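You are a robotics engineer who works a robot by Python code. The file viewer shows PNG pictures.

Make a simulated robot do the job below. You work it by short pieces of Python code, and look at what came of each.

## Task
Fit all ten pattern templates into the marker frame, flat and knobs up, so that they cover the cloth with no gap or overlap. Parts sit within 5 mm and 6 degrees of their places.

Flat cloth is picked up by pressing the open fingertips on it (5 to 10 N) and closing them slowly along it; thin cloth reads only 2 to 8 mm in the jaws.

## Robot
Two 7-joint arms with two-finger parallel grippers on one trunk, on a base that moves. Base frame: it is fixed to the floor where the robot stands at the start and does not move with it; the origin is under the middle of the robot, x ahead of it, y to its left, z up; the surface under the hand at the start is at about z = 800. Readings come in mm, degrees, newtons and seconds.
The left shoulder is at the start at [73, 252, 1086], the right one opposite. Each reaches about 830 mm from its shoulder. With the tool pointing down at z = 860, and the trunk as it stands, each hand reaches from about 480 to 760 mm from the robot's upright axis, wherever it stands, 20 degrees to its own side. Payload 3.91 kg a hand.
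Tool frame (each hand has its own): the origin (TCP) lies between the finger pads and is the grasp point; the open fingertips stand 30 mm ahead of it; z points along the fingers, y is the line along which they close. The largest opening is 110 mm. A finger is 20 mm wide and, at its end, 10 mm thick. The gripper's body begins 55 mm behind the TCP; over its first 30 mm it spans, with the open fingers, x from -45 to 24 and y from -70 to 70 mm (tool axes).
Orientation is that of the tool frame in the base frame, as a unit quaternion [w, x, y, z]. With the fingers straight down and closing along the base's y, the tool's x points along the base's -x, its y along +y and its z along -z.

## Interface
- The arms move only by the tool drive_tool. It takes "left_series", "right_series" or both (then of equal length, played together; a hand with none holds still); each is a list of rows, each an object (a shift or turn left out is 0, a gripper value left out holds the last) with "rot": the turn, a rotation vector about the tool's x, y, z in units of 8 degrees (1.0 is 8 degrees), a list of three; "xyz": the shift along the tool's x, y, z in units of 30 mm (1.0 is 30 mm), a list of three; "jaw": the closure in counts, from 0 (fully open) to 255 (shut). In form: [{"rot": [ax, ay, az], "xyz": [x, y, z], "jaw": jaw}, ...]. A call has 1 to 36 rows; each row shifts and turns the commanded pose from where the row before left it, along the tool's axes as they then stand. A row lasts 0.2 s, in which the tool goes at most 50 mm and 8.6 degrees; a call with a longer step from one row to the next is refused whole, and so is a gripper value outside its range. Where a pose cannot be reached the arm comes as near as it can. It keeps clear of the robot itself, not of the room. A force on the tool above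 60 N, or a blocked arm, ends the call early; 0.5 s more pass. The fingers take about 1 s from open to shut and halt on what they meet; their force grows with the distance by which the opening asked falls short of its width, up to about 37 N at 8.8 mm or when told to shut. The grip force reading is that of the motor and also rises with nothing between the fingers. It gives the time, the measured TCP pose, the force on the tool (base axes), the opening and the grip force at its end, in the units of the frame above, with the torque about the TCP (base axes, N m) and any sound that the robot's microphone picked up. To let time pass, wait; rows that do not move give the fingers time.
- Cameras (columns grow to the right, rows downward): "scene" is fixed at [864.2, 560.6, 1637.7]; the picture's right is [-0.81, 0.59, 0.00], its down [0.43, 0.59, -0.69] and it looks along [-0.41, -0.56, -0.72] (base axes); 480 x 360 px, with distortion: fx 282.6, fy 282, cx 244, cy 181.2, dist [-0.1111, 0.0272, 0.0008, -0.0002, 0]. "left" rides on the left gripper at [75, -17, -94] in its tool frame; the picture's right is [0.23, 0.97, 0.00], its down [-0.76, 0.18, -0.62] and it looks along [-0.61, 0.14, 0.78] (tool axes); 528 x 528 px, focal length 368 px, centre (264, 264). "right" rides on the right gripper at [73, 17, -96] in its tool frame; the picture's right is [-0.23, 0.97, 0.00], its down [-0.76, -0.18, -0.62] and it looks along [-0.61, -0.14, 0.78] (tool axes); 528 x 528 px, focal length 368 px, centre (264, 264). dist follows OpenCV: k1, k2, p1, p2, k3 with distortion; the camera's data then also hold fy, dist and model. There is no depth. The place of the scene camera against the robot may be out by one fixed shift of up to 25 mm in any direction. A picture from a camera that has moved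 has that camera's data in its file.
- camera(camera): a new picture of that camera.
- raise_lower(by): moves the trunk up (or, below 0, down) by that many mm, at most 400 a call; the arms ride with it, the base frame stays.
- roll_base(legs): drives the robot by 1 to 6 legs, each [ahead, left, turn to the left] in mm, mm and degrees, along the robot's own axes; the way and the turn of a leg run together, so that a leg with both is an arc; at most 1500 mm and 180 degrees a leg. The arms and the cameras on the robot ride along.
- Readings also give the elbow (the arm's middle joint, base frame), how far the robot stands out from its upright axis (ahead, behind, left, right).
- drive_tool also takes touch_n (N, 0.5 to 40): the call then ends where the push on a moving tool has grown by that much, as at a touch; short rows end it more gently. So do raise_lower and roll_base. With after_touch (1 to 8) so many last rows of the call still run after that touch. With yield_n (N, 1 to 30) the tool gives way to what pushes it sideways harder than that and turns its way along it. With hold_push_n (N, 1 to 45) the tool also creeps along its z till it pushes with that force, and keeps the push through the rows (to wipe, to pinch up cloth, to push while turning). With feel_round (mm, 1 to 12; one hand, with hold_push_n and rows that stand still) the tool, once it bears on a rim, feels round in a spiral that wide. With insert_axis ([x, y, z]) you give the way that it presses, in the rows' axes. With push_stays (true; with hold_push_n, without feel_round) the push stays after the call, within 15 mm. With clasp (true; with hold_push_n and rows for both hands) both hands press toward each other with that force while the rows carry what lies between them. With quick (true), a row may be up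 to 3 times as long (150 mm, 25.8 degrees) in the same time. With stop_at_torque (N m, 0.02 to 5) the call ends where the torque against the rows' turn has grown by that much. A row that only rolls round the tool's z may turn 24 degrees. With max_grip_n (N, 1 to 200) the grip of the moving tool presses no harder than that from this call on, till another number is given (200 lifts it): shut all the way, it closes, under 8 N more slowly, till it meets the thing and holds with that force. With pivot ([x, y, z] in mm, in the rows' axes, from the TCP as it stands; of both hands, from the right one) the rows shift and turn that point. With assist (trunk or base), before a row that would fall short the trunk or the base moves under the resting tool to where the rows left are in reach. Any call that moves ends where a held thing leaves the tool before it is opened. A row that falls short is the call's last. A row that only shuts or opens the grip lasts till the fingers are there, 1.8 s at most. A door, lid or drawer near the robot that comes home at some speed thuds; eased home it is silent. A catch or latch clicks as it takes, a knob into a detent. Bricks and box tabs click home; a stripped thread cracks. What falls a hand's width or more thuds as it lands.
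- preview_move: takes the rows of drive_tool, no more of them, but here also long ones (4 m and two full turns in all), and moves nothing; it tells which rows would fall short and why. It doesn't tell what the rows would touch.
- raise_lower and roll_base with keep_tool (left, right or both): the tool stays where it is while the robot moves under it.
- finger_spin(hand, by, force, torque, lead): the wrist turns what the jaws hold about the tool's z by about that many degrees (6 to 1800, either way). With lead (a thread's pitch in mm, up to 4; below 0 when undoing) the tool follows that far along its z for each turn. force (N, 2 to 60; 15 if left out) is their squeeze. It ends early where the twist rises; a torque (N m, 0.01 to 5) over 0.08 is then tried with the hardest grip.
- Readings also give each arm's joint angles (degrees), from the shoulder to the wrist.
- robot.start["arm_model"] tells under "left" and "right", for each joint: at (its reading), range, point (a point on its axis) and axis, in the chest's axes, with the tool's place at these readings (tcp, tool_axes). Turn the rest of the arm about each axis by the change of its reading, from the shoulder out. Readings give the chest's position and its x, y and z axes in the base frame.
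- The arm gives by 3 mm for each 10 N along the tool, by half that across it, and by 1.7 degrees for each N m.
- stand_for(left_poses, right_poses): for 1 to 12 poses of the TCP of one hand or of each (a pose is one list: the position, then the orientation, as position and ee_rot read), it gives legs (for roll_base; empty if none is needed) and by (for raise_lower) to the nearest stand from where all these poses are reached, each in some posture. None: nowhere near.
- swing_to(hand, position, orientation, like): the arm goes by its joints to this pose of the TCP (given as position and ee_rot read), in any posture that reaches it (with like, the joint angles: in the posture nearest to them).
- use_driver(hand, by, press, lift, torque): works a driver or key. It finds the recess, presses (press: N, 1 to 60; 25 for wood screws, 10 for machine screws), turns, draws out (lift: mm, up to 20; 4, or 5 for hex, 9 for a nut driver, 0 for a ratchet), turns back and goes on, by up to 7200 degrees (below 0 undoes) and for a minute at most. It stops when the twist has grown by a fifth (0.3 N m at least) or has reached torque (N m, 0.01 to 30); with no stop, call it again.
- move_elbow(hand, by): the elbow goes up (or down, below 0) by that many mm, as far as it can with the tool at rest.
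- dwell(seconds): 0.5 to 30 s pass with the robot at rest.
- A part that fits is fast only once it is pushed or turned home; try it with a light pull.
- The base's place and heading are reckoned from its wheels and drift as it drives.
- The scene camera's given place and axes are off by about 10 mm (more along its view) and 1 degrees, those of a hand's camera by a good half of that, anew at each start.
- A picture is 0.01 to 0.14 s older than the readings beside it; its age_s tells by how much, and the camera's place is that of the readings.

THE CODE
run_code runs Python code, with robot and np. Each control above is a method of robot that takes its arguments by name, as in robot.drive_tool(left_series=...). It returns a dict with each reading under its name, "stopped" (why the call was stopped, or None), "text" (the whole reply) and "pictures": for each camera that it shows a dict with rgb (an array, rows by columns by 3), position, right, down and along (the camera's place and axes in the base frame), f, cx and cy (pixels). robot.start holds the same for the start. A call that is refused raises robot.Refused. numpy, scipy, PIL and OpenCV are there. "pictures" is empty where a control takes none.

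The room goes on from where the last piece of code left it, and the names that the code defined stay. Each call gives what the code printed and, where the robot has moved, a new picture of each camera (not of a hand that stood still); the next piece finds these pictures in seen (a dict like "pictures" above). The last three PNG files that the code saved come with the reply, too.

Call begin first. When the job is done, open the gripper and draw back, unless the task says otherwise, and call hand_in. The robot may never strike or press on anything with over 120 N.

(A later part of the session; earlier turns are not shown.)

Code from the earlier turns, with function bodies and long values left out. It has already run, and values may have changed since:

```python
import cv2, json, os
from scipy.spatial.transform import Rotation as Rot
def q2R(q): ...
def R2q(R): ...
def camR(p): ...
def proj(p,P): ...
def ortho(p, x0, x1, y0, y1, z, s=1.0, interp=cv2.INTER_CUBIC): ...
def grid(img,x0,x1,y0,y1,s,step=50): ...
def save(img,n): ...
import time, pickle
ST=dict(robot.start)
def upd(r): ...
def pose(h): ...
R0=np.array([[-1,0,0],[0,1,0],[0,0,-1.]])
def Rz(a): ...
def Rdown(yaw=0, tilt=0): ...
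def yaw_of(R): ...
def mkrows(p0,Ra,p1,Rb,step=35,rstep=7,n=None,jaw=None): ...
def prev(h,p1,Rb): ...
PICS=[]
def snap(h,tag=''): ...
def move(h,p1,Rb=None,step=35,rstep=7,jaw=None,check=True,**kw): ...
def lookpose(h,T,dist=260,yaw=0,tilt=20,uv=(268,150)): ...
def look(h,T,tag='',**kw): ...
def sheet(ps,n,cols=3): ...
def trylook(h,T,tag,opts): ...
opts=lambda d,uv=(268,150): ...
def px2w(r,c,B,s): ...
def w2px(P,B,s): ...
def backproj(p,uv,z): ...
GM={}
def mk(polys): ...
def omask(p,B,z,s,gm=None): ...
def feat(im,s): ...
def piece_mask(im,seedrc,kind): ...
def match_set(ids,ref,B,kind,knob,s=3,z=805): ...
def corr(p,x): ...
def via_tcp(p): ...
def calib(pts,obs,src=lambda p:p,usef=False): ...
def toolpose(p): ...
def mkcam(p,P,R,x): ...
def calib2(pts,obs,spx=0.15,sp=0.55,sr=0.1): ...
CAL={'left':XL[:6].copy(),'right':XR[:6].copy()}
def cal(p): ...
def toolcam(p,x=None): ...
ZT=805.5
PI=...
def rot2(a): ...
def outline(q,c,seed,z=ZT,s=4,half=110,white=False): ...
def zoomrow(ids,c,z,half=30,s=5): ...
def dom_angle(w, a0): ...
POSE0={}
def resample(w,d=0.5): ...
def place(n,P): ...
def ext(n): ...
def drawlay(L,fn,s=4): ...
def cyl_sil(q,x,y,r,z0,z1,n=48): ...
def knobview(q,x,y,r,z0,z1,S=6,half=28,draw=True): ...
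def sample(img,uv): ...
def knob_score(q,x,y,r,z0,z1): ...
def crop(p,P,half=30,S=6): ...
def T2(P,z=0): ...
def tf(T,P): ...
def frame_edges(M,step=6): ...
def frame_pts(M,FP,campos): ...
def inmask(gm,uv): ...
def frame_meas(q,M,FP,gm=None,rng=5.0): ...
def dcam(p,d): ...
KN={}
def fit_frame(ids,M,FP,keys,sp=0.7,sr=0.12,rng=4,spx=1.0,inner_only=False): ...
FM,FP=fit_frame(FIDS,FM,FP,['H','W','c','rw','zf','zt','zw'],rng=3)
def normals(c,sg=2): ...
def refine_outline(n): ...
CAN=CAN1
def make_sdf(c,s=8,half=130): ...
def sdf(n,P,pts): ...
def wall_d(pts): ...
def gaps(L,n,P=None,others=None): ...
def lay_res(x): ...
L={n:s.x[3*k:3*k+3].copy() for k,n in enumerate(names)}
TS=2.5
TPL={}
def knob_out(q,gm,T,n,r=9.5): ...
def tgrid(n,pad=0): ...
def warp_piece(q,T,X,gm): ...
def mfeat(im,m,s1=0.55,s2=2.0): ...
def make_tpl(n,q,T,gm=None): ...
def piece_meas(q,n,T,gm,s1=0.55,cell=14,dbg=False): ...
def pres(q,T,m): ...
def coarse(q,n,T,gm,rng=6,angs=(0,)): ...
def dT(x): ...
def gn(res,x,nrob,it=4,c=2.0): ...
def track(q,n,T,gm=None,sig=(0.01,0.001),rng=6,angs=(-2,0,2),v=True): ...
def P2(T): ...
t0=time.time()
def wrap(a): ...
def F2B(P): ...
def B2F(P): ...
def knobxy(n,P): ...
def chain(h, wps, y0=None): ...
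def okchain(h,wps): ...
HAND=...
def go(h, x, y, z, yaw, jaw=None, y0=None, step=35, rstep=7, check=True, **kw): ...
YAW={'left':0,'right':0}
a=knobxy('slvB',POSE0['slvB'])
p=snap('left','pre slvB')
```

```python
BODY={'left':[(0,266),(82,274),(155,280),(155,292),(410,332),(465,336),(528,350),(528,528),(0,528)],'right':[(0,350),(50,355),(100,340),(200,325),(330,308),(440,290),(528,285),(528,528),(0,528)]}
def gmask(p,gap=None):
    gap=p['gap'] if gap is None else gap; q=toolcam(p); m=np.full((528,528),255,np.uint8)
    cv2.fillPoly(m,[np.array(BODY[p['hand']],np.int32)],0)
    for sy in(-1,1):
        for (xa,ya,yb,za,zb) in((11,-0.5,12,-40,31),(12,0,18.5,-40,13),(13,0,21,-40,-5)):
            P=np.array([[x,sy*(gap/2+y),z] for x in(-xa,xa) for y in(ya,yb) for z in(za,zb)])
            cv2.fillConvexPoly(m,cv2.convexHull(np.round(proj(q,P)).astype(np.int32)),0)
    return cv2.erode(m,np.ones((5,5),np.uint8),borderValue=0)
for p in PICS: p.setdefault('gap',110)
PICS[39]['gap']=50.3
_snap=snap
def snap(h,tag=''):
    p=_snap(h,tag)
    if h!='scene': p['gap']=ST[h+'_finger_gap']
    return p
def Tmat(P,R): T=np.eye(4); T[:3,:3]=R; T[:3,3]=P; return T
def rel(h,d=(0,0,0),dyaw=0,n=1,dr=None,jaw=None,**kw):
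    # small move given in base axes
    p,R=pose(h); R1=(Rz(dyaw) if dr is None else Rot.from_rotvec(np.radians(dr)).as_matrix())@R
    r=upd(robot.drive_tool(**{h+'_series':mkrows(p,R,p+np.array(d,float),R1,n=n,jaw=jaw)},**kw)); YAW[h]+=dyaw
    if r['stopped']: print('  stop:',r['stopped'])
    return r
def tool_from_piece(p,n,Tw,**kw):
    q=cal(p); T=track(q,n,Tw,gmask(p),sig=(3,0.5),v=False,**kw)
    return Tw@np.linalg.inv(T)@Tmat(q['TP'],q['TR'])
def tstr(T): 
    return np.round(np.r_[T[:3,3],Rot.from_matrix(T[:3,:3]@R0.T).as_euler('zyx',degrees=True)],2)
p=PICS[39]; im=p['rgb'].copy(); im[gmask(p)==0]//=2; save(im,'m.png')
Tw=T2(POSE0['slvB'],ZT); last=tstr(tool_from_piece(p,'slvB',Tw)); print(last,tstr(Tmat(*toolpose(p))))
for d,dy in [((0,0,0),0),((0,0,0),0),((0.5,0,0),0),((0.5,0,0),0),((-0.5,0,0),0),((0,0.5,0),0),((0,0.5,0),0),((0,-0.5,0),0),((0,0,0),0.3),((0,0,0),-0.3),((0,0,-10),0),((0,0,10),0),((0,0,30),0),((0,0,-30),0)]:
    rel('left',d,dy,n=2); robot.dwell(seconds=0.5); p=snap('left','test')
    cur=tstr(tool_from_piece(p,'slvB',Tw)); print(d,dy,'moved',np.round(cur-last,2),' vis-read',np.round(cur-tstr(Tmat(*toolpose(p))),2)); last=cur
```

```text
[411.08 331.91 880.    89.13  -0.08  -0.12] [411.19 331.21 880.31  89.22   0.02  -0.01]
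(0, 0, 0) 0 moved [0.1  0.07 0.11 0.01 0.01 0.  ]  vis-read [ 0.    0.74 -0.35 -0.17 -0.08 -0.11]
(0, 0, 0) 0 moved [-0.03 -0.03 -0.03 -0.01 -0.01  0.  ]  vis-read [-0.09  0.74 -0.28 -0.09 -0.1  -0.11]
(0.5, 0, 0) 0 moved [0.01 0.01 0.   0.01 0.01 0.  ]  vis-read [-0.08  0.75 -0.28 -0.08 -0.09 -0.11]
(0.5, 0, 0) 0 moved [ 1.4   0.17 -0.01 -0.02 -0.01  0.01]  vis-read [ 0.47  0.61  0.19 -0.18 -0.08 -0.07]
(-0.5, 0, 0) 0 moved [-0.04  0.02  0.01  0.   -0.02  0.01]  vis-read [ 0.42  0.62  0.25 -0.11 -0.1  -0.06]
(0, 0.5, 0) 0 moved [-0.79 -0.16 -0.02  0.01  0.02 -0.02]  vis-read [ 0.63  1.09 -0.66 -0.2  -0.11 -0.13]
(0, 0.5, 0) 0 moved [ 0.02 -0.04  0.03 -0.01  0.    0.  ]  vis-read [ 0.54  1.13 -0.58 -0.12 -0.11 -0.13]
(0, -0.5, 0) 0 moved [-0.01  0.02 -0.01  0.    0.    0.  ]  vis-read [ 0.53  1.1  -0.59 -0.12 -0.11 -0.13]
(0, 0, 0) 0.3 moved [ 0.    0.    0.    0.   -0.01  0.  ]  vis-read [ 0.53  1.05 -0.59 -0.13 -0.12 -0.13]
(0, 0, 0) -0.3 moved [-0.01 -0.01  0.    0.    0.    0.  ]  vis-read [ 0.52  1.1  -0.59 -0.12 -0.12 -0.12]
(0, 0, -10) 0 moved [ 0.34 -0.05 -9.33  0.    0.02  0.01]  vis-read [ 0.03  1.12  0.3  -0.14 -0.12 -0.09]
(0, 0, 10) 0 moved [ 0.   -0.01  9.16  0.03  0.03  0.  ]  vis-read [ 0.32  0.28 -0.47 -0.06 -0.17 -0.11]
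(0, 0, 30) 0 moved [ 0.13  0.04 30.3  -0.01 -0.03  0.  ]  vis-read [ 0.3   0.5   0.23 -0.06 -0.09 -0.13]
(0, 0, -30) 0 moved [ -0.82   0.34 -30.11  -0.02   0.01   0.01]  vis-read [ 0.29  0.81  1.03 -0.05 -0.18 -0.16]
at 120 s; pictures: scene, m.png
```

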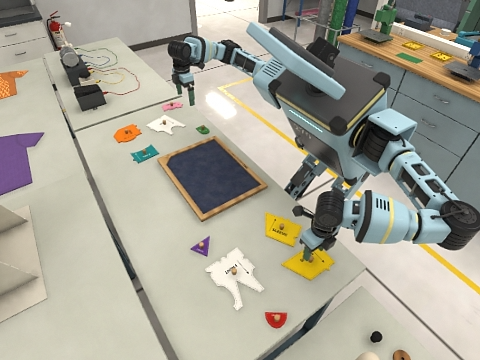

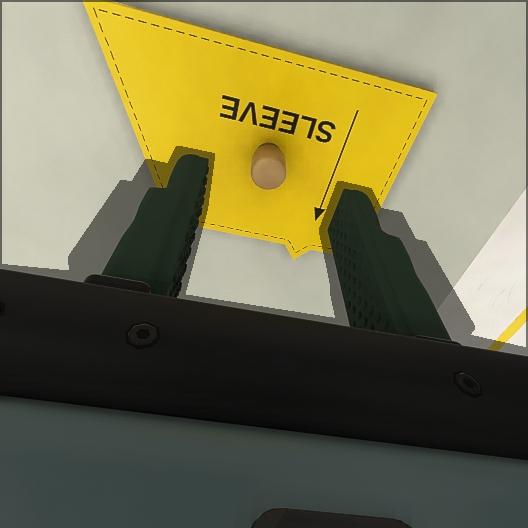

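```python
def vis():
    p=snap('left','test'); PICS.pop(); return tstr(tool_from_piece(p,'slvB',Tw,angs=(0,)))
v0=vis(); cum=np.zeros(3)
def exp(d,n=1,dw=0.5,**kw):
    global cum
    rel('left',d,0,n=n,**kw); 
    if dw: upd(robot.dwell(seconds=dw))
    cum=cum+d; v=vis(); print(d,'cum',np.round(cum,2),'err',np.round(v[:3]-v0[:3]-cum,2),'rot',np.round(v[3:]-v0[3:],2),ST['left_joint angles'])
for k in range(10): exp((0.3,0,0))
for k in range(10): exp((0,0.3,0))
for d in [(-3,0,0),(0,-3,0),(2,0,0),(-2,0,0),(0,0,-2),(0,0,-2),(0,0,4),(5,5,0),(-5,-5,0)]: exp(d)
```

```text
(0.3, 0, 0) cum [0.3 0.  0. ] err [-0.22  0.06  0.07] rot [0.03 0.   0.02] [126.2, 72.1, -98.0, 125.6, -90.5, 86.6, -37.4]
(0.3, 0, 0) cum [0.6 0.  0. ] err [ 0.3  -0.58  0.05] rot [0.01 0.   0.02] [126.2, 71.9, -98.0, 125.4, -90.5, 86.6, -37.3]
(0.3, 0, 0) cum [0.9 0.  0. ] err [0.56 0.28 0.03] rot [0.01 0.   0.01] [126.2, 72.0, -98.0, 125.3, -90.5, 86.6, -37.5]
(0.3, 0, 0) cum [1.2 0.  0. ] err [0.25 0.27 0.04] rot [0.01 0.   0.01] [126.2, 72.0, -98.0, 125.3, -90.5, 86.6, -37.5]
(0.3, 0, 0) cum [1.5 0.  0. ] err [-0.04  0.24  0.06] rot [ 0.01 -0.01  0.01] [126.2, 72.0, -98.0, 125.3, -90.5, 86.6, -37.5]
(0.3, 0, 0) cum [1.8 0.  0. ] err [ 0.51 -0.43  0.05] rot [0.01 0.   0.01] [126.1, 71.8, -97.9, 125.1, -90.5, 86.6, -37.5]
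(0.3, 0, 0) cum [2.1 0.  0. ] err [0.76 0.48 0.  ] rot [0.02 0.   0.  ] [126.1, 71.8, -97.9, 125.0, -90.5, 86.6, -37.7]
(0.3, 0, 0) cum [2.4 0.  0. ] err [0.46 0.43 0.02] rot [ 0.02 -0.01  0.  ] [126.1, 71.8, -97.9, 125.0, -90.5, 86.6, -37.7]
(0.3, 0, 0) cum [2.7 0.  0. ] err [0.14 0.4  0.01] rot [ 0.01 -0.02  0.01] [126.1, 71.8, -97.9, 125.0, -90.5, 86.6, -37.7]
(0.3, 0, 0) cum [3. 0. 0.] err [-0.15  0.4   0.02] rot [ 0.01 -0.01  0.01] [126.1, 71.8, -97.9, 125.0, -90.5, 86.6, -37.7]
(0, 0.3, 0) cum [3.  0.3 0. ] err [-0.15  0.11  0.01] rot [ 0.02 -0.01  0.01] [126.1, 71.8, -97.9, 125.0, -90.5, 86.6, -37.7]
(0, 0.3, 0) cum [3.  0.6 0. ] err [ 0.45  0.66 -0.03] rot [ 0.01 -0.01  0.01] [126.1, 71.8, -97.9, 124.8, -90.5, 86.6, -37.9]
(0, 0.3, 0) cum [3.  0.9 0. ] err [ 0.43  0.36 -0.02] rot [ 0.01 -0.01  0.01] [126.1, 71.8, -97.9, 124.8, -90.5, 86.6, -37.9]
(0, 0.3, 0) cum [3.  1.2 0. ] err [0.44 0.02 0.01] rot [ 0.01 -0.02  0.01] [126.1, 71.8, -97.9, 124.8, -90.5, 86.6, -37.9]
(0, 0.3, 0) cum [3.  1.5 0. ] err [ 0.43 -0.27  0.  ] rot [ 0.01 -0.02  0.01] [126.1, 71.8, -97.9, 124.8, -90.5, 86.6, -37.9]
(0, 0.3, 0) cum [3.  1.8 0. ] err [1.04 0.28 0.01] rot [0.02 0.   0.  ] [126.1, 71.9, -97.9, 124.7, -90.4, 86.6, -38.1]
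(0, 0.3, 0) cum [3.  2.1 0. ] err [ 1.04 -0.02  0.03] rot [ 0.02 -0.01 -0.01] [126.1, 71.9, -97.9, 124.7, -90.4, 86.6, -38.1]
(0, 0.3, 0) cum [3.  2.4 0. ] err [0.19 0.3  0.03] rot [ 0.01 -0.01  0.  ] [126.1, 72.1, -97.9, 124.8, -90.5, 86.6, -38.1]
(0, 0.3, 0) cum [3.  2.7 0. ] err [ 0.2  -0.03  0.02] rot [ 0.   -0.02 -0.01] [126.1, 72.1, -97.9, 124.8, -90.5, 86.6, -38.1]
(0, 0.3, 0) cum [3. 3. 0.] err [0.51 0.   0.02] rot [ 0.01 -0.02  0.01] [126.1, 72.1, -97.8, 124.7, -90.5, 86.6, -38.2]
(-3, 0, 0) cum [-0.  3.  0.] err [ 0.51  0.05 -0.03] rot [0.02 0.01 0.03] [126.0, 72.5, -97.8, 125.3, -90.5, 86.7, -38.0]
(0, -3, 0) cum [-0. -0.  0.] err [ 0.99  0.2  -0.02] rot [0.01 0.02 0.  ] [125.9, 72.0, -97.7, 125.4, -90.5, 86.7, -37.5]
(2, 0, 0) cum [ 2. -0.  0.] err [ 0.33  0.48 -0.06] rot [ 0.   -0.03 -0.01] [125.9, 71.9, -97.7, 125.1, -90.5, 86.7, -37.6]
(-2, 0, 0) cum [-0. -0.  0.] err [ 0.87  0.22 -0.07] rot [0.01 0.   0.02] [125.9, 72.0, -97.6, 125.4, -90.5, 86.7, -37.5]
(0, 0, -2) cum [-0. -0. -2.] err [0.88 0.24 0.4 ] rot [ 0.01 -0.03 -0.01] [125.7, 72.0, -97.7, 125.4, -90.7, 86.5, -37.5]
(0, 0, -2) cum [-0. -0. -4.] err [0.89 0.18 0.38] rot [-0.01 -0.02  0.  ] [125.4, 72.0, -97.8, 125.4, -91.0, 86.3, -37.4]
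(0, 0, 4) cum [-0. -0.  0.] err [0.09 0.78 0.22] rot [ 0.03 -0.02  0.  ] [125.8, 72.2, -97.5, 125.5, -90.5, 86.8, -37.5]
(5, 5, 0) cum [5. 5. 0.] err [0.46 0.36 0.18] rot [0.01 0.02 0.03] [125.6, 72.2, -97.3, 124.2, -90.5, 86.8, -38.8]
(-5, -5, 0) cum [0. 0. 0.] err [0.19 0.68 0.19] rot [0.02 0.   0.01] [125.5, 72.2, -97.2, 125.5, -90.6, 86.9, -37.5]
at 147 s; pictures: scene
```

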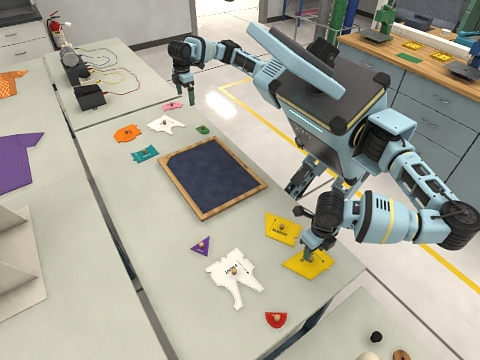

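```python
def exp(d,n=1,dw=0.5,dy=0,**kw):
    global cum,cy
    rel('left',d,dy,n=n,**kw); 
    if dw: upd(robot.dwell(seconds=dw))
    cum=cum+d; cy+=dy; v=vis(); print(d,dy,kw,'cum',np.round(cum,2),round(cy,2),'pos',np.round(v[:3]-v0[:3],2),'err',np.round(v[:3]-v0[:3]-cum,2),'rot',np.round(v[3:]-v0[3:],2))
v0=vis(); cum=np.zeros(3); cy=0
for k in range(6): exp((0.3,0,0),touch_n=10)
for k in range(6): exp((0,0.3,0),yield_n=25)
for k in range(6): exp((-0.3,0,0),yield_n=25)
for k in range(8): exp((0,0,0),dy=0.2)
for k in range(8): exp((0,0,0),dy=-0.2,yield_n=25)
```

```text
(0.3, 0, 0) 0 {'touch_n': 10} cum [0.3 0.  0. ] 0 pos [-0.02  0.07  0.03] err [-0.32  0.07  0.03] rot [ 0.   -0.02 -0.03]
(0.3, 0, 0) 0 {'touch_n': 10} cum [0.6 0.  0. ] 0 pos [ 0.86 -0.58  0.02] err [ 0.26 -0.58  0.02] rot [-0.01  0.01 -0.01]
(0.3, 0, 0) 0 {'touch_n': 10} cum [0.9 0.  0. ] 0 pos [ 0.84 -0.52  0.02] err [-0.06 -0.52  0.02] rot [ 0.    0.01 -0.02]
(0.3, 0, 0) 0 {'touch_n': 10} cum [1.2 0.  0. ] 0 pos [ 0.83 -0.51  0.03] err [-0.37 -0.51  0.03] rot [ 0.    0.02 -0.03]
(0.3, 0, 0) 0 {'touch_n': 10} cum [1.5 0.  0. ] 0 pos [ 0.85 -0.53  0.03] err [-0.65 -0.53  0.03] rot [-0.01  0.01 -0.03]
(0.3, 0, 0) 0 {'touch_n': 10} cum [1.8 0.  0. ] 0 pos [ 2.27 -0.34  0.  ] err [ 0.47 -0.34  0.  ] rot [-0.02  0.01 -0.03]
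(0, 0.3, 0) 0 {'yield_n': 25} cum [1.8 0.3 0. ] 0 pos [ 2.22 -0.3   0.03] err [ 0.42 -0.6   0.03] rot [-0.01  0.   -0.02]
(0, 0.3, 0) 0 {'yield_n': 25} cum [1.8 0.6 0. ] 0 pos [ 2.23 -0.29  0.02] err [ 0.43 -0.89  0.02] rot [-0.01  0.01 -0.02]
(0, 0.3, 0) 0 {'yield_n': 25} cum [1.8 0.9 0. ] 0 pos [ 2.09  0.36 -0.01] err [ 0.29 -0.54 -0.01] rot [-0.01  0.    0.  ]
(0, 0.3, 0) 0 {'yield_n': 25} cum [1.8 1.2 0. ] 0 pos [2.12 0.33 0.02] err [ 0.32 -0.87  0.02] rot [-0.02  0.    0.  ]
(0, 0.3, 0) 0 {'yield_n': 25} cum [1.8 1.5 0. ] 0 pos [2.11 0.35 0.02] err [ 0.31 -1.15  0.02] rot [-0.02  0.    0.  ]
(0, 0.3, 0) 0 {'yield_n': 25} cum [1.8 1.8 0. ] 0 pos [ 1.85  1.84 -0.01] err [ 0.05  0.04 -0.01] rot [0.01 0.01 0.01]
(-0.3, 0, 0) 0 {'yield_n': 25} cum [1.5 1.8 0. ] 0 pos [1.89 1.75 0.02] err [ 0.39 -0.05  0.02] rot [-0.01  0.02  0.  ]
(-0.3, 0, 0) 0 {'yield_n': 25} cum [1.2 1.8 0. ] 0 pos [1.9  1.75 0.02] err [ 0.7  -0.05  0.02] rot [-0.01  0.01  0.  ]
(-0.3, 0, 0) 0 {'yield_n': 25} cum [0.9 1.8 0. ] 0 pos [1.25 0.94 0.01] err [ 0.35 -0.86  0.01] rot [0.   0.01 0.  ]
(-0.3, 0, 0) 0 {'yield_n': 25} cum [0.6 1.8 0. ] 0 pos [ 0.41  1.53 -0.02] err [-0.19 -0.27 -0.02] rot [-0.01  0.    0.  ]
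(-0.3, 0, 0) 0 {'yield_n': 25} cum [0.3 1.8 0. ] 0 pos [ 0.45  1.55 -0.01] err [ 0.15 -0.25 -0.01] rot [0.   0.01 0.  ]
(-0.3, 0, 0) 0 {'yield_n': 25} cum [-0.   1.8  0. ] 0 pos [ 0.45  1.53 -0.01] err [ 0.45 -0.27 -0.01] rot [0.   0.02 0.  ]
(0, 0, 0) 0.2 {} cum [-0.   1.8  0. ] 0.2 pos [ 0.46  1.54 -0.01] err [ 0.46 -0.26 -0.01] rot [0.   0.02 0.  ]
(0, 0, 0) 0.2 {} cum [-0.   1.8  0. ] 0.4 pos [ 0.45  1.55 -0.01] err [ 0.45 -0.25 -0.01] rot [0.   0.02 0.  ]
(0, 0, 0) 0.2 {} cum [-0.   1.8  0. ] 0.6 pos [ 0.43  1.57 -0.02] err [ 0.43 -0.23 -0.02] rot [ 0.51  0.02 -0.02]
(0, 0, 0) 0.2 {} cum [-0.   1.8  0. ] 0.8 pos [ 0.42  1.57 -0.03] err [ 0.42 -0.23 -0.03] rot [ 0.5   0.02 -0.02]
(0, 0, 0) 0.2 {} cum [-0.   1.8  0. ] 1.0 pos [ 0.4   1.61 -0.02] err [ 0.4  -0.19 -0.02] rot [ 0.99  0.01 -0.05]
(0, 0, 0) 0.2 {} cum [-0.   1.8  0. ] 1.2 pos [ 0.41  1.61 -0.03] err [ 0.41 -0.19 -0.03] rot [ 1.    0.02 -0.04]
(0, 0, 0) 0.2 {} cum [-0.   1.8  0. ] 1.4 pos [ 0.4   1.6  -0.01] err [ 0.4  -0.2  -0.01] rot [ 1.    0.01 -0.04]
(0, 0, 0) 0.2 {} cum [-0.   1.8  0. ] 1.6 pos [ 0.4   1.56 -0.01] err [ 0.4  -0.24 -0.01] rot [ 1.49  0.03 -0.01]
(0, 0, 0) -0.2 {'yield_n': 25} cum [-0.   1.8  0. ] 1.4 pos [0.42 1.56 0.  ] err [ 0.42 -0.24  0.  ] rot [ 1.49  0.03 -0.01]
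(0, 0, 0) -0.2 {'yield_n': 25} cum [-0.   1.8  0. ] 1.2 pos [ 0.38  1.61 -0.02] err [ 0.38 -0.19 -0.02] rot [ 1.    0.02 -0.04]
(0, 0, 0) -0.2 {'yield_n': 25} cum [-0.   1.8  0. ] 1.0 pos [0.36 1.61 0.  ] err [ 0.36 -0.19  0.  ] rot [ 0.99  0.01 -0.05]
(0, 0, 0) -0.2 {'yield_n': 25} cum [-0.   1.8  0. ] 0.8 pos [ 0.38  1.56 -0.02] err [ 0.38 -0.24 -0.02] rot [ 0.5   0.03 -0.01]
(0, 0, 0) -0.2 {'yield_n': 25} cum [-0.   1.8  0. ] 0.6 pos [ 0.39  1.56 -0.03] err [ 0.39 -0.24 -0.03] rot [ 0.51  0.03 -0.01]
(0, 0, 0) -0.2 {'yield_n': 25} cum [-0.   1.8  0. ] 0.4 pos [ 0.4   1.56 -0.01] err [ 0.4  -0.24 -0.01] rot [0.51 0.04 0.  ]
(0, 0, 0) -0.2 {'yield_n': 25} cum [-0.   1.8  0. ] 0.2 pos [ 0.36  1.54 -0.03] err [ 0.36 -0.26 -0.03] rot [0.   0.02 0.  ]
(0, 0, 0) -0.2 {'yield_n': 25} cum [-0.   1.8  0. ] 0.0 pos [ 0.37  1.56 -0.03] err [ 0.37 -0.24 -0.03] rot [ 0.01  0.02 -0.01]
at 178 s; pictures: scene
```

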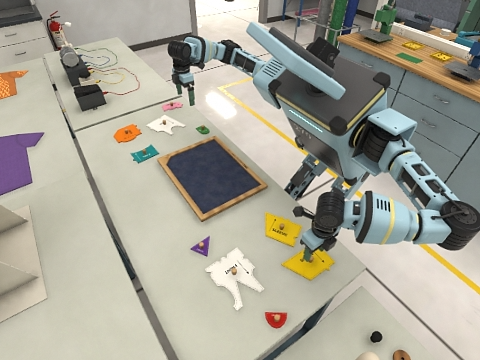

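```python
WP={n:POSE0[n].copy() for n in POSE0}; WZ={n:ZT for n in POSE0}
def settle(h,tag=''):
    upd(robot.dwell(seconds=0.5)); return snap(h,tag)
def see_piece(h,n,rng=6,angs=(-2,0,2)):
    p=settle(h,'see '+n); q=cal(p); T=track(q,n,T2(WP[n],WZ[n]),gmask(p),sig=(2,0.3),rng=rng,angs=angs)
    return p,q,T
def centre_on(h,n,zgrip=None,rng=6):
    p,q,T=see_piece(h,n,rng); WP[n]=P2(T); k=tf(T,np.r_[KN[n],0]); d=k-q['TP']
    print('  knob from TCP',np.round(d,2),'tool',tstr(Tmat(q['TP'],q['TR'])))
    return d,q
d,q=centre_on('left','slvB')
rel('left',(d[0],d[1],d[2]+60),dyaw=88.7-yaw_of(q['TR']),n=2)
d,q=centre_on('left','slvB')
r=rel('left',(d[0],d[1],d[2]+34.5),n=4,touch_n=6)
d,q=centre_on('left','slvB')
print(ST['left_wrist_force'])
```

```text
track slvB: cells 42 med 0.03mm pos [411.29 331.24 805.56] rot [ 0.15 -0.08 88.5 ] sd [0.04 0.03 0.09 0.12 0.1  0.04]
  knob from TCP [ -0.69  -1.42 -74.77] tool [412.11 332.6  880.33  89.3    0.11   0.  ]
  track slvB: cells 40 med 0.02mm pos [411.26 333.22 804.83] rot [ 0.06 -0.1  88.43] sd [0.04 0.04 0.08 0.11 0.09 0.04]
  knob from TCP [  0.12  -0.32 -59.44] tool [411.27 333.49 864.26  88.7    0.04  -0.  ]
  track slvB: cells 37 med 0.03mm pos [410.33 333.16 805.51] rot [ 0.1  -0.1  88.41] sd [0.04 0.04 0.07 0.1  0.08 0.04]
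  knob from TCP [  0.53   0.26 -34.47] tool [409.92 332.85 839.97  88.69   0.05   0.01]
[0.4, -0.6, 0.7]
at 181 s; pictures: scene, left
```

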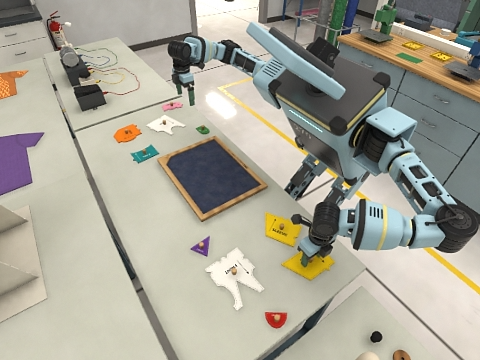

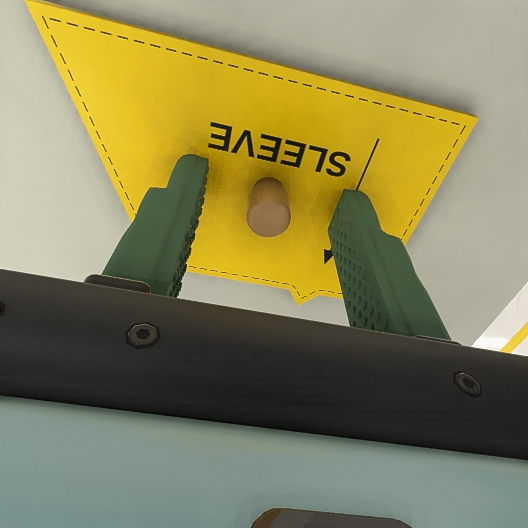

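```python
def jaw(h,j,**kw):
    return upd(robot.drive_tool(**{h+'_series':[{'jaw':j}]},**kw))
HELD={}
def inhand(h,n,T0=None,rng=3,p=None,v=True):
    if p is None: p=settle(h,'held '+n)
    q=toolcam(p); T=track(q,n,HELD[h] if T0 is None else T0,gmask(p,16),sig=(2,1.5),rng=rng,angs=(0,),v=False); HELD[h]=T
    Tb=Tmat(np.zeros(3),R0)@T
    if v: print('  in hand',np.round(Tb[:3,3],2),'rot zyx',np.round(Rot.from_matrix(Tb[:3,:3]).as_euler('ZYX',degrees=True),2),'gap',ST[h+'_finger_gap'],'grip',ST[h+'_grasp_force'],'F',ST.get(h+'_mean force'))
    return p
T0=np.linalg.inv(Tmat(q['TP'],q['TR']))@T2(WP['slvB'],q['TP'][2]+d[2])
jaw('left',200); r=jaw('left',255,max_grip_n=25)
p=inhand('left','slvB',T0)
rel('left',(0,0,15),n=3)
p=inhand('left','slvB')
rel('left',(0,0,45),n=3)
p=inhand('left','slvB')
im=p['rgb'].copy(); im[gmask(p,16)==0]//=2; save(im,'m.png')
```

```text
in hand [  0.31   0.72 -34.52] rot zyx [-0.27 -0.1   0.05] gap 14.5 grip 22.3 F [0.15, 0.07, -0.28]
  in hand [  0.31   0.72 -34.53] rot zyx [-0.27 -0.1   0.06] gap 14.5 grip 22.9 F [-0.39, -0.11, -0.79]
  in hand [  0.31   0.72 -34.53] rot zyx [-0.27 -0.1   0.06] gap 14.5 grip 23.3 F [-0.27, -0.51, -0.83]
at 186 s; pictures: scene, left, m.png
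```

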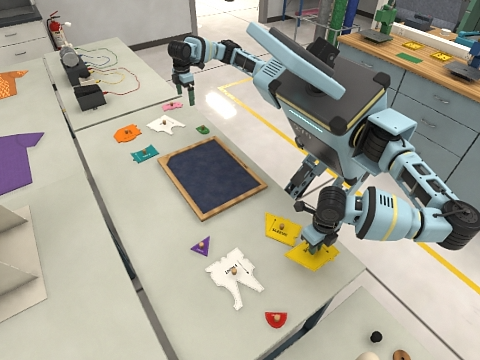

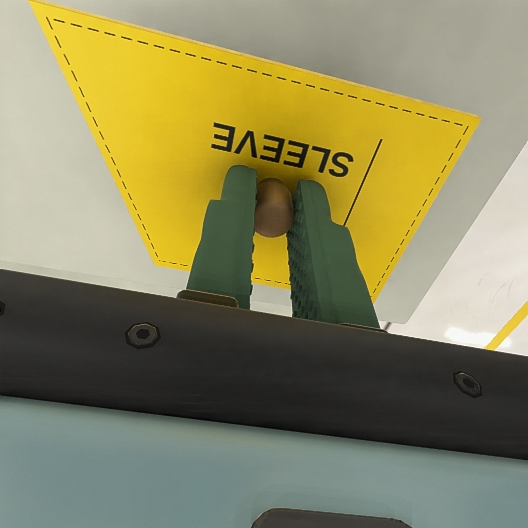

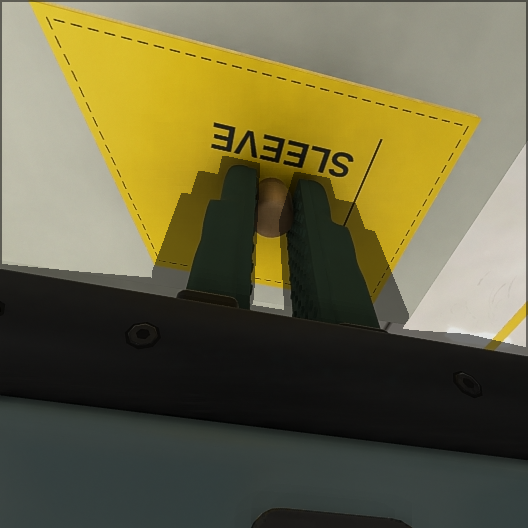

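```python
PL={}; ZP=816.0   # placed pieces (frame coordinates), height of their tops
def cover(q,gm,T,n,th=6.0,grow=5):
    m=np.zeros_like(gm); c=CAN[n][::4]
    for z in np.linspace(0,-th,4):
        uv=proj(q,tf(T,np.c_[c,np.full(len(c),z)]))
        if np.abs(uv).max()<5000: cv2.fillPoly(m,[np.round(uv).astype(np.int32)],255)
    m=cv2.dilate(m,np.ones((grow,grow),np.uint8)); gm=gm.copy(); gm[m>0]=0
    return knob_out(q,gm,T,n)
def scene_masks(q,p,held=None):
    gm=gmask(p,16 if held else None)
    if held: gm=cover(q,gm,Tmat(q['TP'],q['TR'])@HELD[p['hand']],held)
    gp=gm.copy(); gf=gm.copy()
    for n,P in PL.items():
        if n==held: continue
        T=T2(F2B(P),ZP); gp=knob_out(q,gp,T,n); gf=cover(q,gf,T,n,th=0,grow=3)
    return gp,gf
def locate(p,held=None,d0=None,sxy=1.5,sz=0.6,show=None,rng=3,v=True):
    # pose of the tool against the frame and the placed pieces
    d=np.zeros(6) if d0 is None else d0.copy(); P0,Rr=toolpose(p); pr=np.array([sxy,sxy,sz,.12,.12,.3 if sxy<3 else 2])
    cam=lambda d: mkcam(p,P0+d[:3],Rot.from_rotvec(np.radians(d[3:6])).as_matrix()@Rr,CAL[p['hand']])
    for it,s1 in enumerate((1.0,0.7,0.55)):
        q=cam(d); gp,gf=scene_masks(q,p,held)
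        fm=frame_meas(q,FM,FP,gf,rng=rng if it==0 else 1.2); Pf,_,kind,_=frame_pts(FM,FP,q['position']); j=fm[:,0].astype(int)
        wf=np.where(kind[j]==0,1/0.6,1/1.2)
        pm={n:(T2(F2B(P),ZP),) for n,P in PL.items() if n!=held}; pm={n:(t[0],piece_meas(q,n,t[0],gp,s1)) for n,t in pm.items()}; pm={n:t for n,t in pm.items() if len(t[1])}
        def res(d):
            q=cam(d); return np.concatenate([((proj(q,Pf[j])-fm[:,1:3])*fm[:,3:5]).sum(1)*wf]+[pres(q,*t)*0.6 for t in pm.values()]+[d/pr])
        nr=len(res(d))-6; d,sd,r=gn(res,d,nr,4,c=1.0)
    q=cam(d)
    if v: print('  locate: inner',int((kind[j]==0).sum()),'outer',int((kind[j]==1).sum()),{n:len(t[1]) for n,t in pm.items()},'d',np.round(d,2),'sd',np.round(sd,2),'med',round(float(np.median(abs(r[:nr]))),2) if nr else None)
    if show:
        S=2; im=cv2.resize(p['rgb'][:360],None,fx=S,fy=S,interpolation=cv2.INTER_CUBIC)
        for u,nn,e in zip(fm[:,1:3],fm[:,3:5],r[:len(fm)]/wf):
            a=(u+.5)*S-.5; cv2.circle(im,tuple(np.round(a).astype(int)),2,(0,255,0),-1); cv2.line(im,tuple(np.round(a).astype(int)),tuple(np.round(a+nn*e*10*S).astype(int)),(255,0,0),1)
        for n,t in pm.items():
            for u in t[1][:,2:4]: cv2.circle(im,tuple(np.round((u+.5)*S).astype(int)),3,(0,200,255),1)
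        save(im,show)
    return q,d,sd
def held_err(h,n,tgt,show=None,**kw):
    p=inhand(h,n,v=False); q,d,sd=locate(p,n,show=show,**kw); T=Tmat(q['TP'],q['TR'])@HELD[h]
    P=B2F(P2(T)); e=P-tgt; e[2]=wrap(e[2]); tl=Rot.from_matrix(T[:3,:3]@Rz(-P2(T)[2])).as_rotvec(degrees=True)[:2]
    print(f'  {n} err',np.round(e,2),'top z',round(T[2,3],2),'tilt',np.round(tl,2),'F',ST.get(h+'_mean force'))
    return e,T[2,3],tl,P
def tool_for(h,n,PF):
    T=T2(F2B(PF))@np.linalg.inv(HELD[h]); return T[:2,3],yaw_of(T[:3,:3])
xy,yw=tool_for('left','slvB',L['slvB']); print(xy,yw)
go('left',*xy,905,yw); go('left',*xy,885,yw)
e,z,tl,P=held_err('left','slvB',L['slvB'],show='m.png')
```

```text
[383.24131235 -87.92791431] -0.1684602234543138
  locate: inner 21 outer 2 {} d [ 0.09  0.06  0.01 -0.   -0.    0.14] sd [0.16 0.57 0.58 0.12 0.12 0.07] med 0.08
  slvB err [ 0.2  -0.45  0.28] top z 849.92 tilt [0.32 0.07] F [-0.31, -0.41, -1.09]
at 190 s; pictures: scene, left, m.png
```

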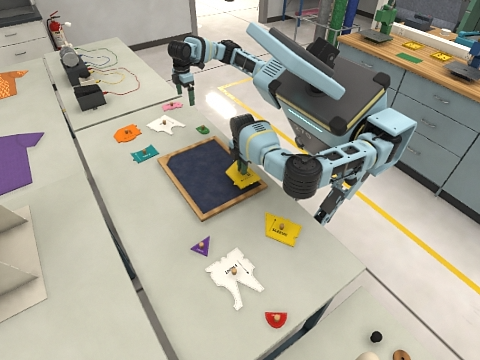

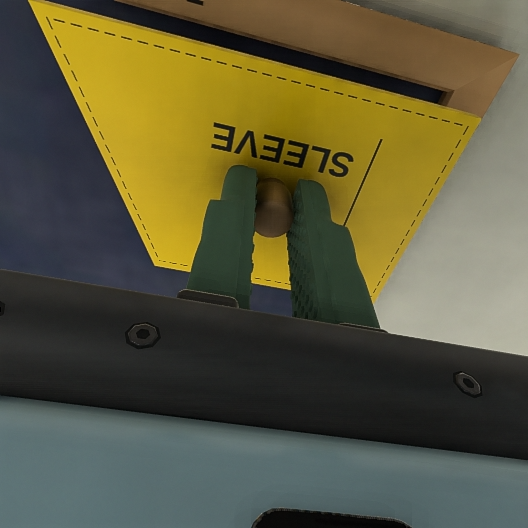

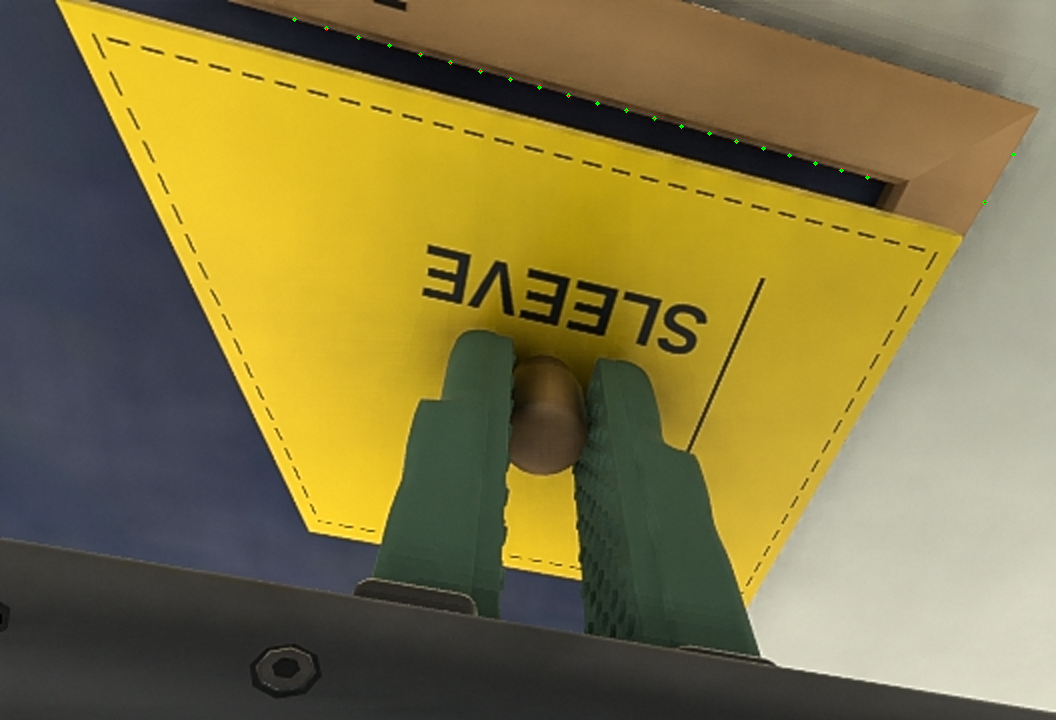

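```python
rel('left',(5,-5,-26),n=4)
e,z,tl,P=held_err('left','slvB',L['slvB'])
r=rel('left',(0,0,-12),n=12,touch_n=3)
print(r['left_wrist_force'],r['left_position'])
e,z,tl,P=held_err('left','slvB',L['slvB'],show='m.png'); print(ST['left_ft_torque'],tstr(HELD['left']))
```

```text
locate: inner 20 outer 10 {} d [ 0.25 -1.07 -0.22 -0.02 -0.    0.05] sd [0.11 0.46 0.56 0.12 0.12 0.07] med 0.08
  slvB err [ 5.49 -5.49  0.22] top z 824.2 tilt [ 0.33 -0.  ] F [-0.18, 0.13, -0.53]
  stop: stopped in row 12 (left hand): the force on the tool changed by as much as was asked; the commanded pose now lies on the row's line, as far along as the tool got
[-0.9, 0.5, 0.0] [389.6, -93.3, 849.8]
  locate: inner 20 outer 11 {} d [-0.25 -0.18  0.1  -0.01  0.02  0.08] sd [0.1  0.46 0.54 0.12 0.11 0.06] med 0.09
  slvB err [ 5.89 -5.45  0.27] top z 815.6 tilt [ 0.11 -0.07] F [0.03, -0.05, 0.49]
[-0.05, -0.04, 0.04] [-0.3   0.69 34.52  0.28 -0.12  0.06]
at 195 s; pictures: scene, left, m.png
```

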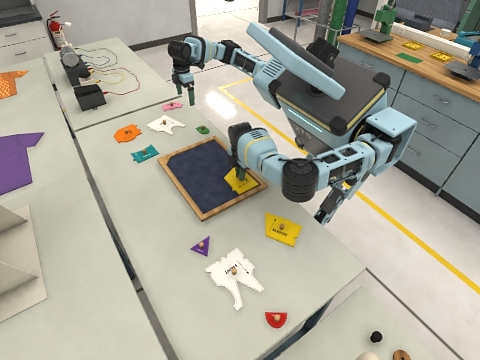

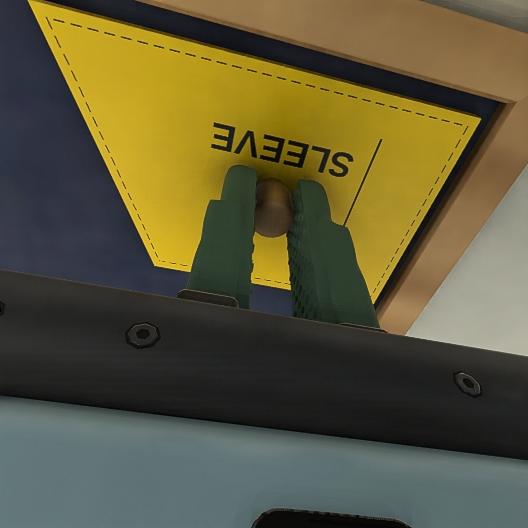

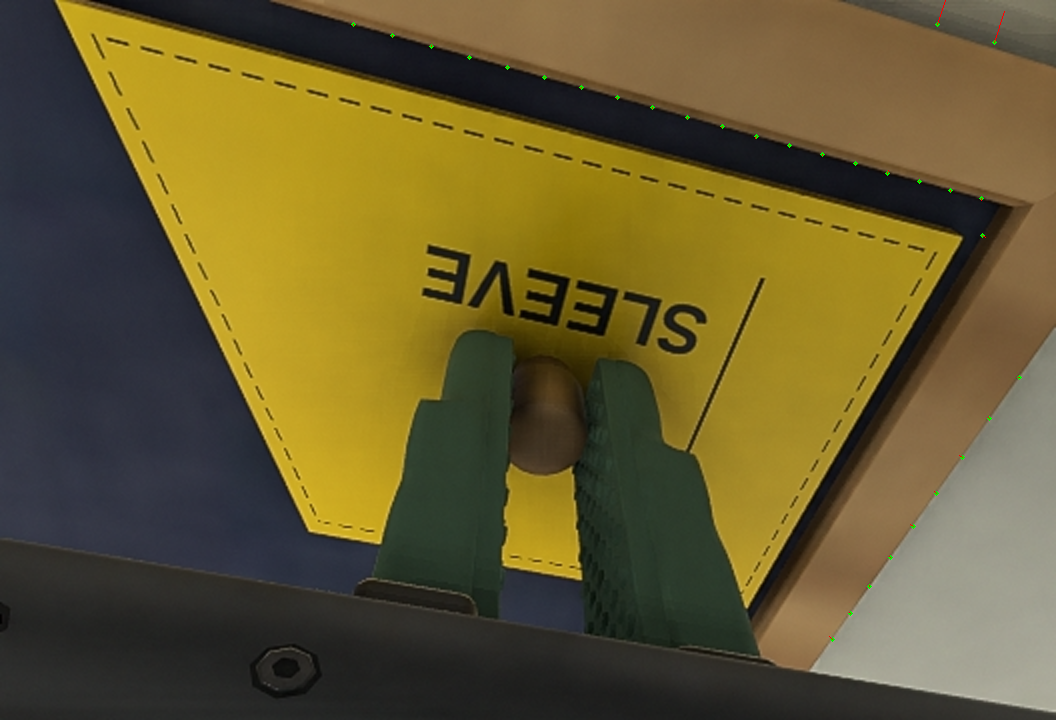

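```python
def fmean(h,t=0.6):
    r=upd(robot.dwell(seconds=t)); return np.array(r[h+'_mean force'])
rel('left',(-4.9,4.5,0),n=4,touch_n=4)
e,z,tl,P=held_err('left','slvB',L['slvB'])
rel('left',(-e[0]-0.3,-e[1]+0.3,0),n=2,touch_n=4)
e,z,tl,P=held_err('left','slvB',L['slvB'],show='m.png'); print(fmean('left',1.5),ST['left_ft_torque'],tstr(HELD['left']))
```

```text
locate: inner 0 outer 8 {} d [-0.   -0.19 -0.02 -0.    0.   -0.  ] sd [1.5  0.53 0.57 0.12 0.12 0.27] med 0.03
  slvB err [ 0.42 -1.37  0.17] top z 815.66 tilt [ 0.15 -0.13] F [0.33, -0.41, 0.15]
  locate: inner 0 outer 9 {} d [-0.   -0.34 -0.04 -0.    0.   -0.01] sd [1.5  0.52 0.57 0.12 0.12 0.25] med 0.04
  slvB err [-1.4   0.46  0.18] top z 815.68 tilt [ 0.13 -0.13] F [-0.27, -0.36, 0.1]
[ 0.42  0.08 -0.05] [-0.04, -0.01, -0.03] [-0.3   0.69 34.52  0.28 -0.14  0.08]
at 200 s; pictures: scene, left, m.png
```

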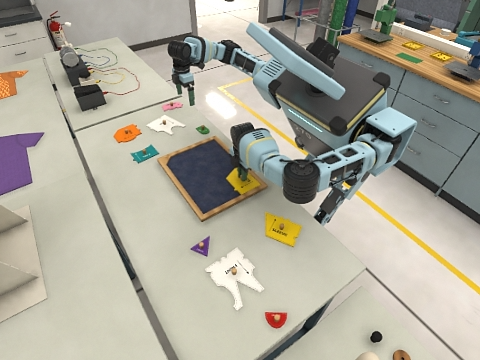

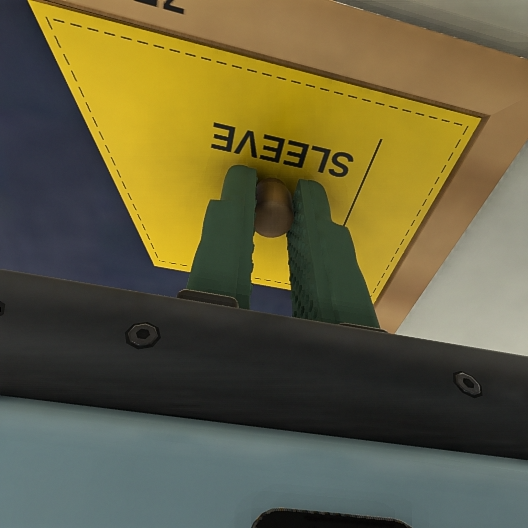

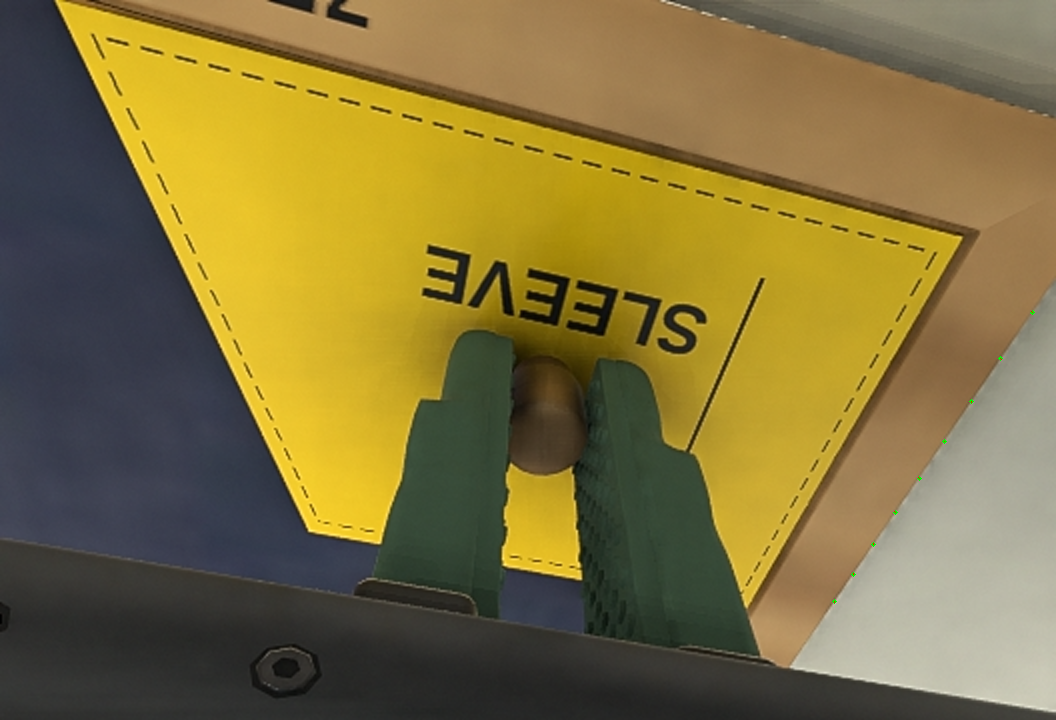

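```python
print(fmean('left',2))
rel('left',(-0.7,0.5,0),n=1,touch_n=4)
print(fmean('left',2),ST['left_ft_torque'])
e,z,tl,P=held_err('left','slvB',L['slvB']); print(tstr(HELD['left']))
```

```text
[ 0.22 -0.19 -0.08]
[ 0.08 -0.13 -0.06] [-0.01, 0.0, -0.02]
  locate: inner 0 outer 9 {} d [-0.   -0.44 -0.05 -0.01  0.   -0.  ] sd [1.5  0.52 0.57 0.12 0.12 0.25] med 0.03
  slvB err [-1.45  0.4   0.18] top z 815.68 tilt [ 0.16 -0.15] F [0.24, -0.58, 0.21]
[-0.31  0.69 34.52  0.28 -0.15  0.1 ]
at 205 s; pictures: scene
```

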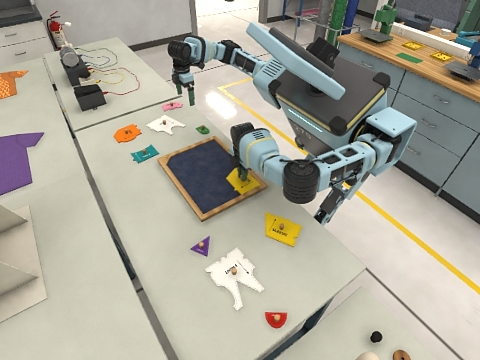

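```python
rel('left',(-0.7,0.6,0),n=1,touch_n=4)
print(fmean('left',2),ST['left_ft_torque'])
e,z,tl,P=held_err('left','slvB',L['slvB'],show='m.png'); print(tstr(HELD['left']))
```

```text
[ 0.41 -3.18 -0.25] [-0.1, -0.01, -0.03]
  locate: inner 0 outer 9 {} d [-0.   -0.25 -0.03 -0.    0.   -0.  ] sd [1.5  0.52 0.57 0.12 0.12 0.25] med 0.03
  slvB err [-1.91  0.62 -0.01] top z 815.67 tilt [ 0.03 -0.16] F [0.8, -3.17, -0.32]
[-0.32  0.67 34.53  0.33 -0.16  0.1 ]
at 208 s; pictures: scene, m.png
```

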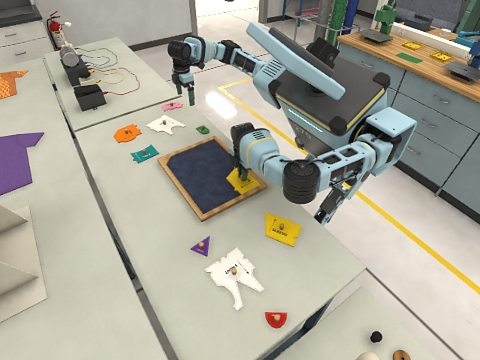

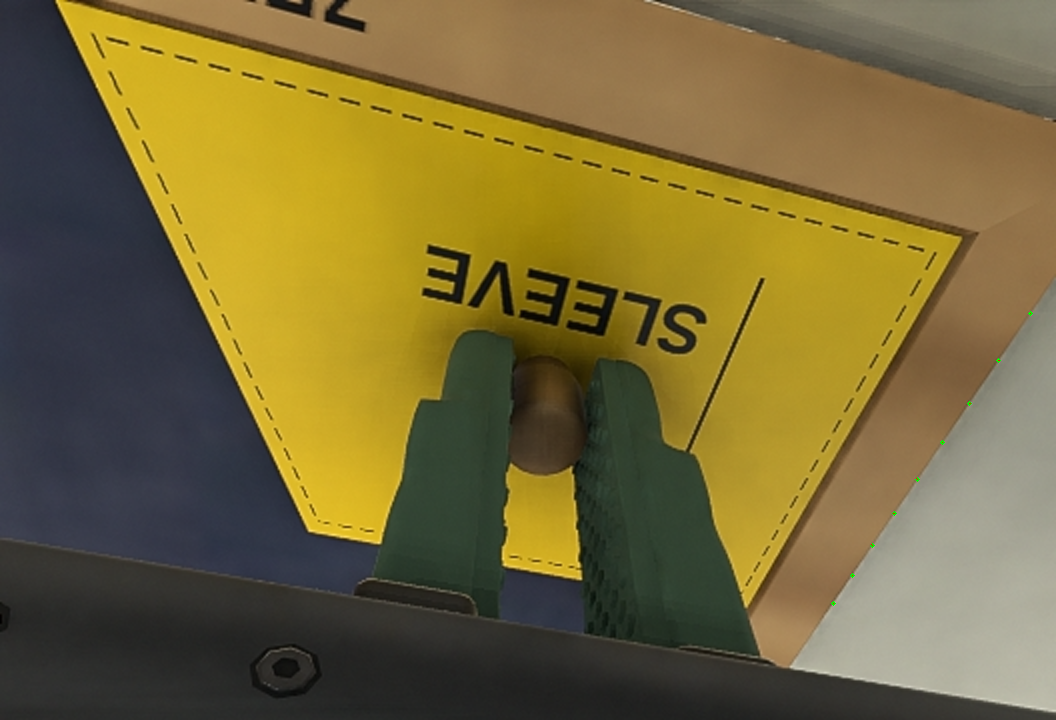

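```python
jaw('left',165)
rel('left',(0,0,50),n=5)
PL['slvB']=L['slvB']+[-0.6,0.6,0]
def survey(ps,free=None,sxy=0.7,show=None,fitF=False,rng=3,upd_=True,coarse_=True):
    global FP,ZP
    free=list(PL) if free is None else free; nf=len(free); TPs=[toolpose(p) for p in ps]
    x=np.r_[np.concatenate([PL[n] for n in free]) if nf else [],FP,ZP,np.zeros(6*len(ps))]; x0=x.copy(); o=3*nf+4
    pr=np.r_[np.tile([5,5,3],nf),[20,20,3] if fitF else [.001,.001,.001],0.5,np.tile([sxy,sxy,.6,.12,.12,.15],len(ps))]
    def unpack(x):
        D=dict(PL); D.update({n:x[3*k:3*k+3] for k,n in enumerate(free)}); F=x[o-4:o-1]
        Ts={n:T2(F,x[o-1])@T2(P) for n,P in D.items()}; d=x[o:].reshape(-1,6)
        return D,F,Ts,[mkcam(p,tp[0]+dd[:3],Rot.from_rotvec(np.radians(dd[3:])).as_matrix()@tp[1],CAL[p['hand']]) for p,tp,dd in zip(ps,TPs,d)]
    for it,s1 in enumerate((1.2,0.8,0.55)):
        D,F,Ts,qs=unpack(x); M=[]
        for p,q in zip(ps,qs):
            gp=gmask(p); gf=gp.copy()
            for n,T in Ts.items(): gp=knob_out(q,gp,T,n); gf=cover(q,gf,T,n,th=0,grow=3)
            fm=frame_meas(q,FM,F,gf,rng=rng if it==0 else 1.5); Pf,_,kind,_=frame_pts(FM,np.zeros(3),np.r_[rot2(-F[2])@(q['position'][:2]-F[:2]),0]); j=fm[:,0].astype(int)
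            pm={n:piece_meas(q,n,T,gp,s1) for n,T in Ts.items()}
            M.append((fm,Pf[j],np.where(kind[j]==0,1/0.6,1/1.2),{n:m for n,m in pm.items() if len(m)}))
        def res(x):
            D,F,Ts,qs=unpack(x); r=[]
            for q,(fm,Pf,wf,pm) in zip(qs,M):
                r.append(((proj(q,tf(T2(F),Pf))-fm[:,1:3])*fm[:,3:5]).sum(1)*wf); r+=[pres(q,Ts[n],m)*0.7 for n,m in pm.items()]
            return np.concatenate(r+[(x-x0)/pr])
        nr=len(res(x))-len(x); x,sd,r=gn(res,x,nr,4,c=1.0)
    D,F,Ts,qs=unpack(x)
    for k,n in enumerate(free): print('  ',n,'off nominal',np.round(D[n]-L[n],2),'sd',np.round(sd[3*k:3*k+3],2))
    print('   FP',np.round(F,2),np.round(sd[o-4:o-1],2),'ZP',round(x[o-1],2),'med',round(float(np.median(abs(r[:nr]))),2))
    for p,m,dd in zip(ps,M,x[o:].reshape(-1,6)): print('    pic',p['id'],len(m[0]),{n:len(a) for n,a in m[3].items()},np.round(dd,2))
    if upd_:
        PL.update({n:D[n].copy() for n in free}); FP=F.copy(); ZP=x[o-1]
        for n in free: print('   gaps',n,{m:float(round(float(d.min()),2)) for m,d in gaps(PL,n).items() if d.min()<4})
    if show:
        B=(-160,160,-210,210); s=3; acc=np.zeros((960,1260,3)); wt=np.zeros((960,1260))
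        rr,cc=np.meshgrid(np.arange(960),np.arange(1260),indexing='ij'); X=tf(T2(F,x[o-1]),np.dstack([px2w(rr,cc,B,s),np.zeros((960,1260))]))
        for p,q in zip(ps,qs):
            uv=proj(q,X).astype(np.float32); m=cv2.remap(gmask(p),uv[...,0],uv[...,1],cv2.INTER_NEAREST)>0
            w=m/np.linalg.norm(X-q['position'],axis=2); k=w>wt; acc[k]=cv2.remap(p['rgb'],uv[...,0],uv[...,1],cv2.INTER_CUBIC)[k]; wt=np.maximum(wt,w)
        save(acc.astype(np.uint8),show)
    return qs
ZP=815.6
go('left',400,-80,960,0,jaw=0); p1=settle('left','sv')
go('left',420,-90,930,0); p2=settle('left','sv')
qs=survey([p1,p2],show='m.png')
```

```text
slvB off nominal [-0.79  0.81 -0.03] sd [0.52 0.17 0.07]
   FP [ 467.54 -202.34   -0.41] [0. 0. 0.] ZP 815.61 med 0.13
    pic 67 48 {'slvB': 40} [-0.03 -0.19  0.1  -0.04  0.01  0.04]
    pic 68 43 {'slvB': 31} [ 0.03 -0.39 -0.05 -0.04  0.01  0.03]
   gaps slvB {'wall': -0.32}
at 213 s; pictures: scene, left, m.png
```

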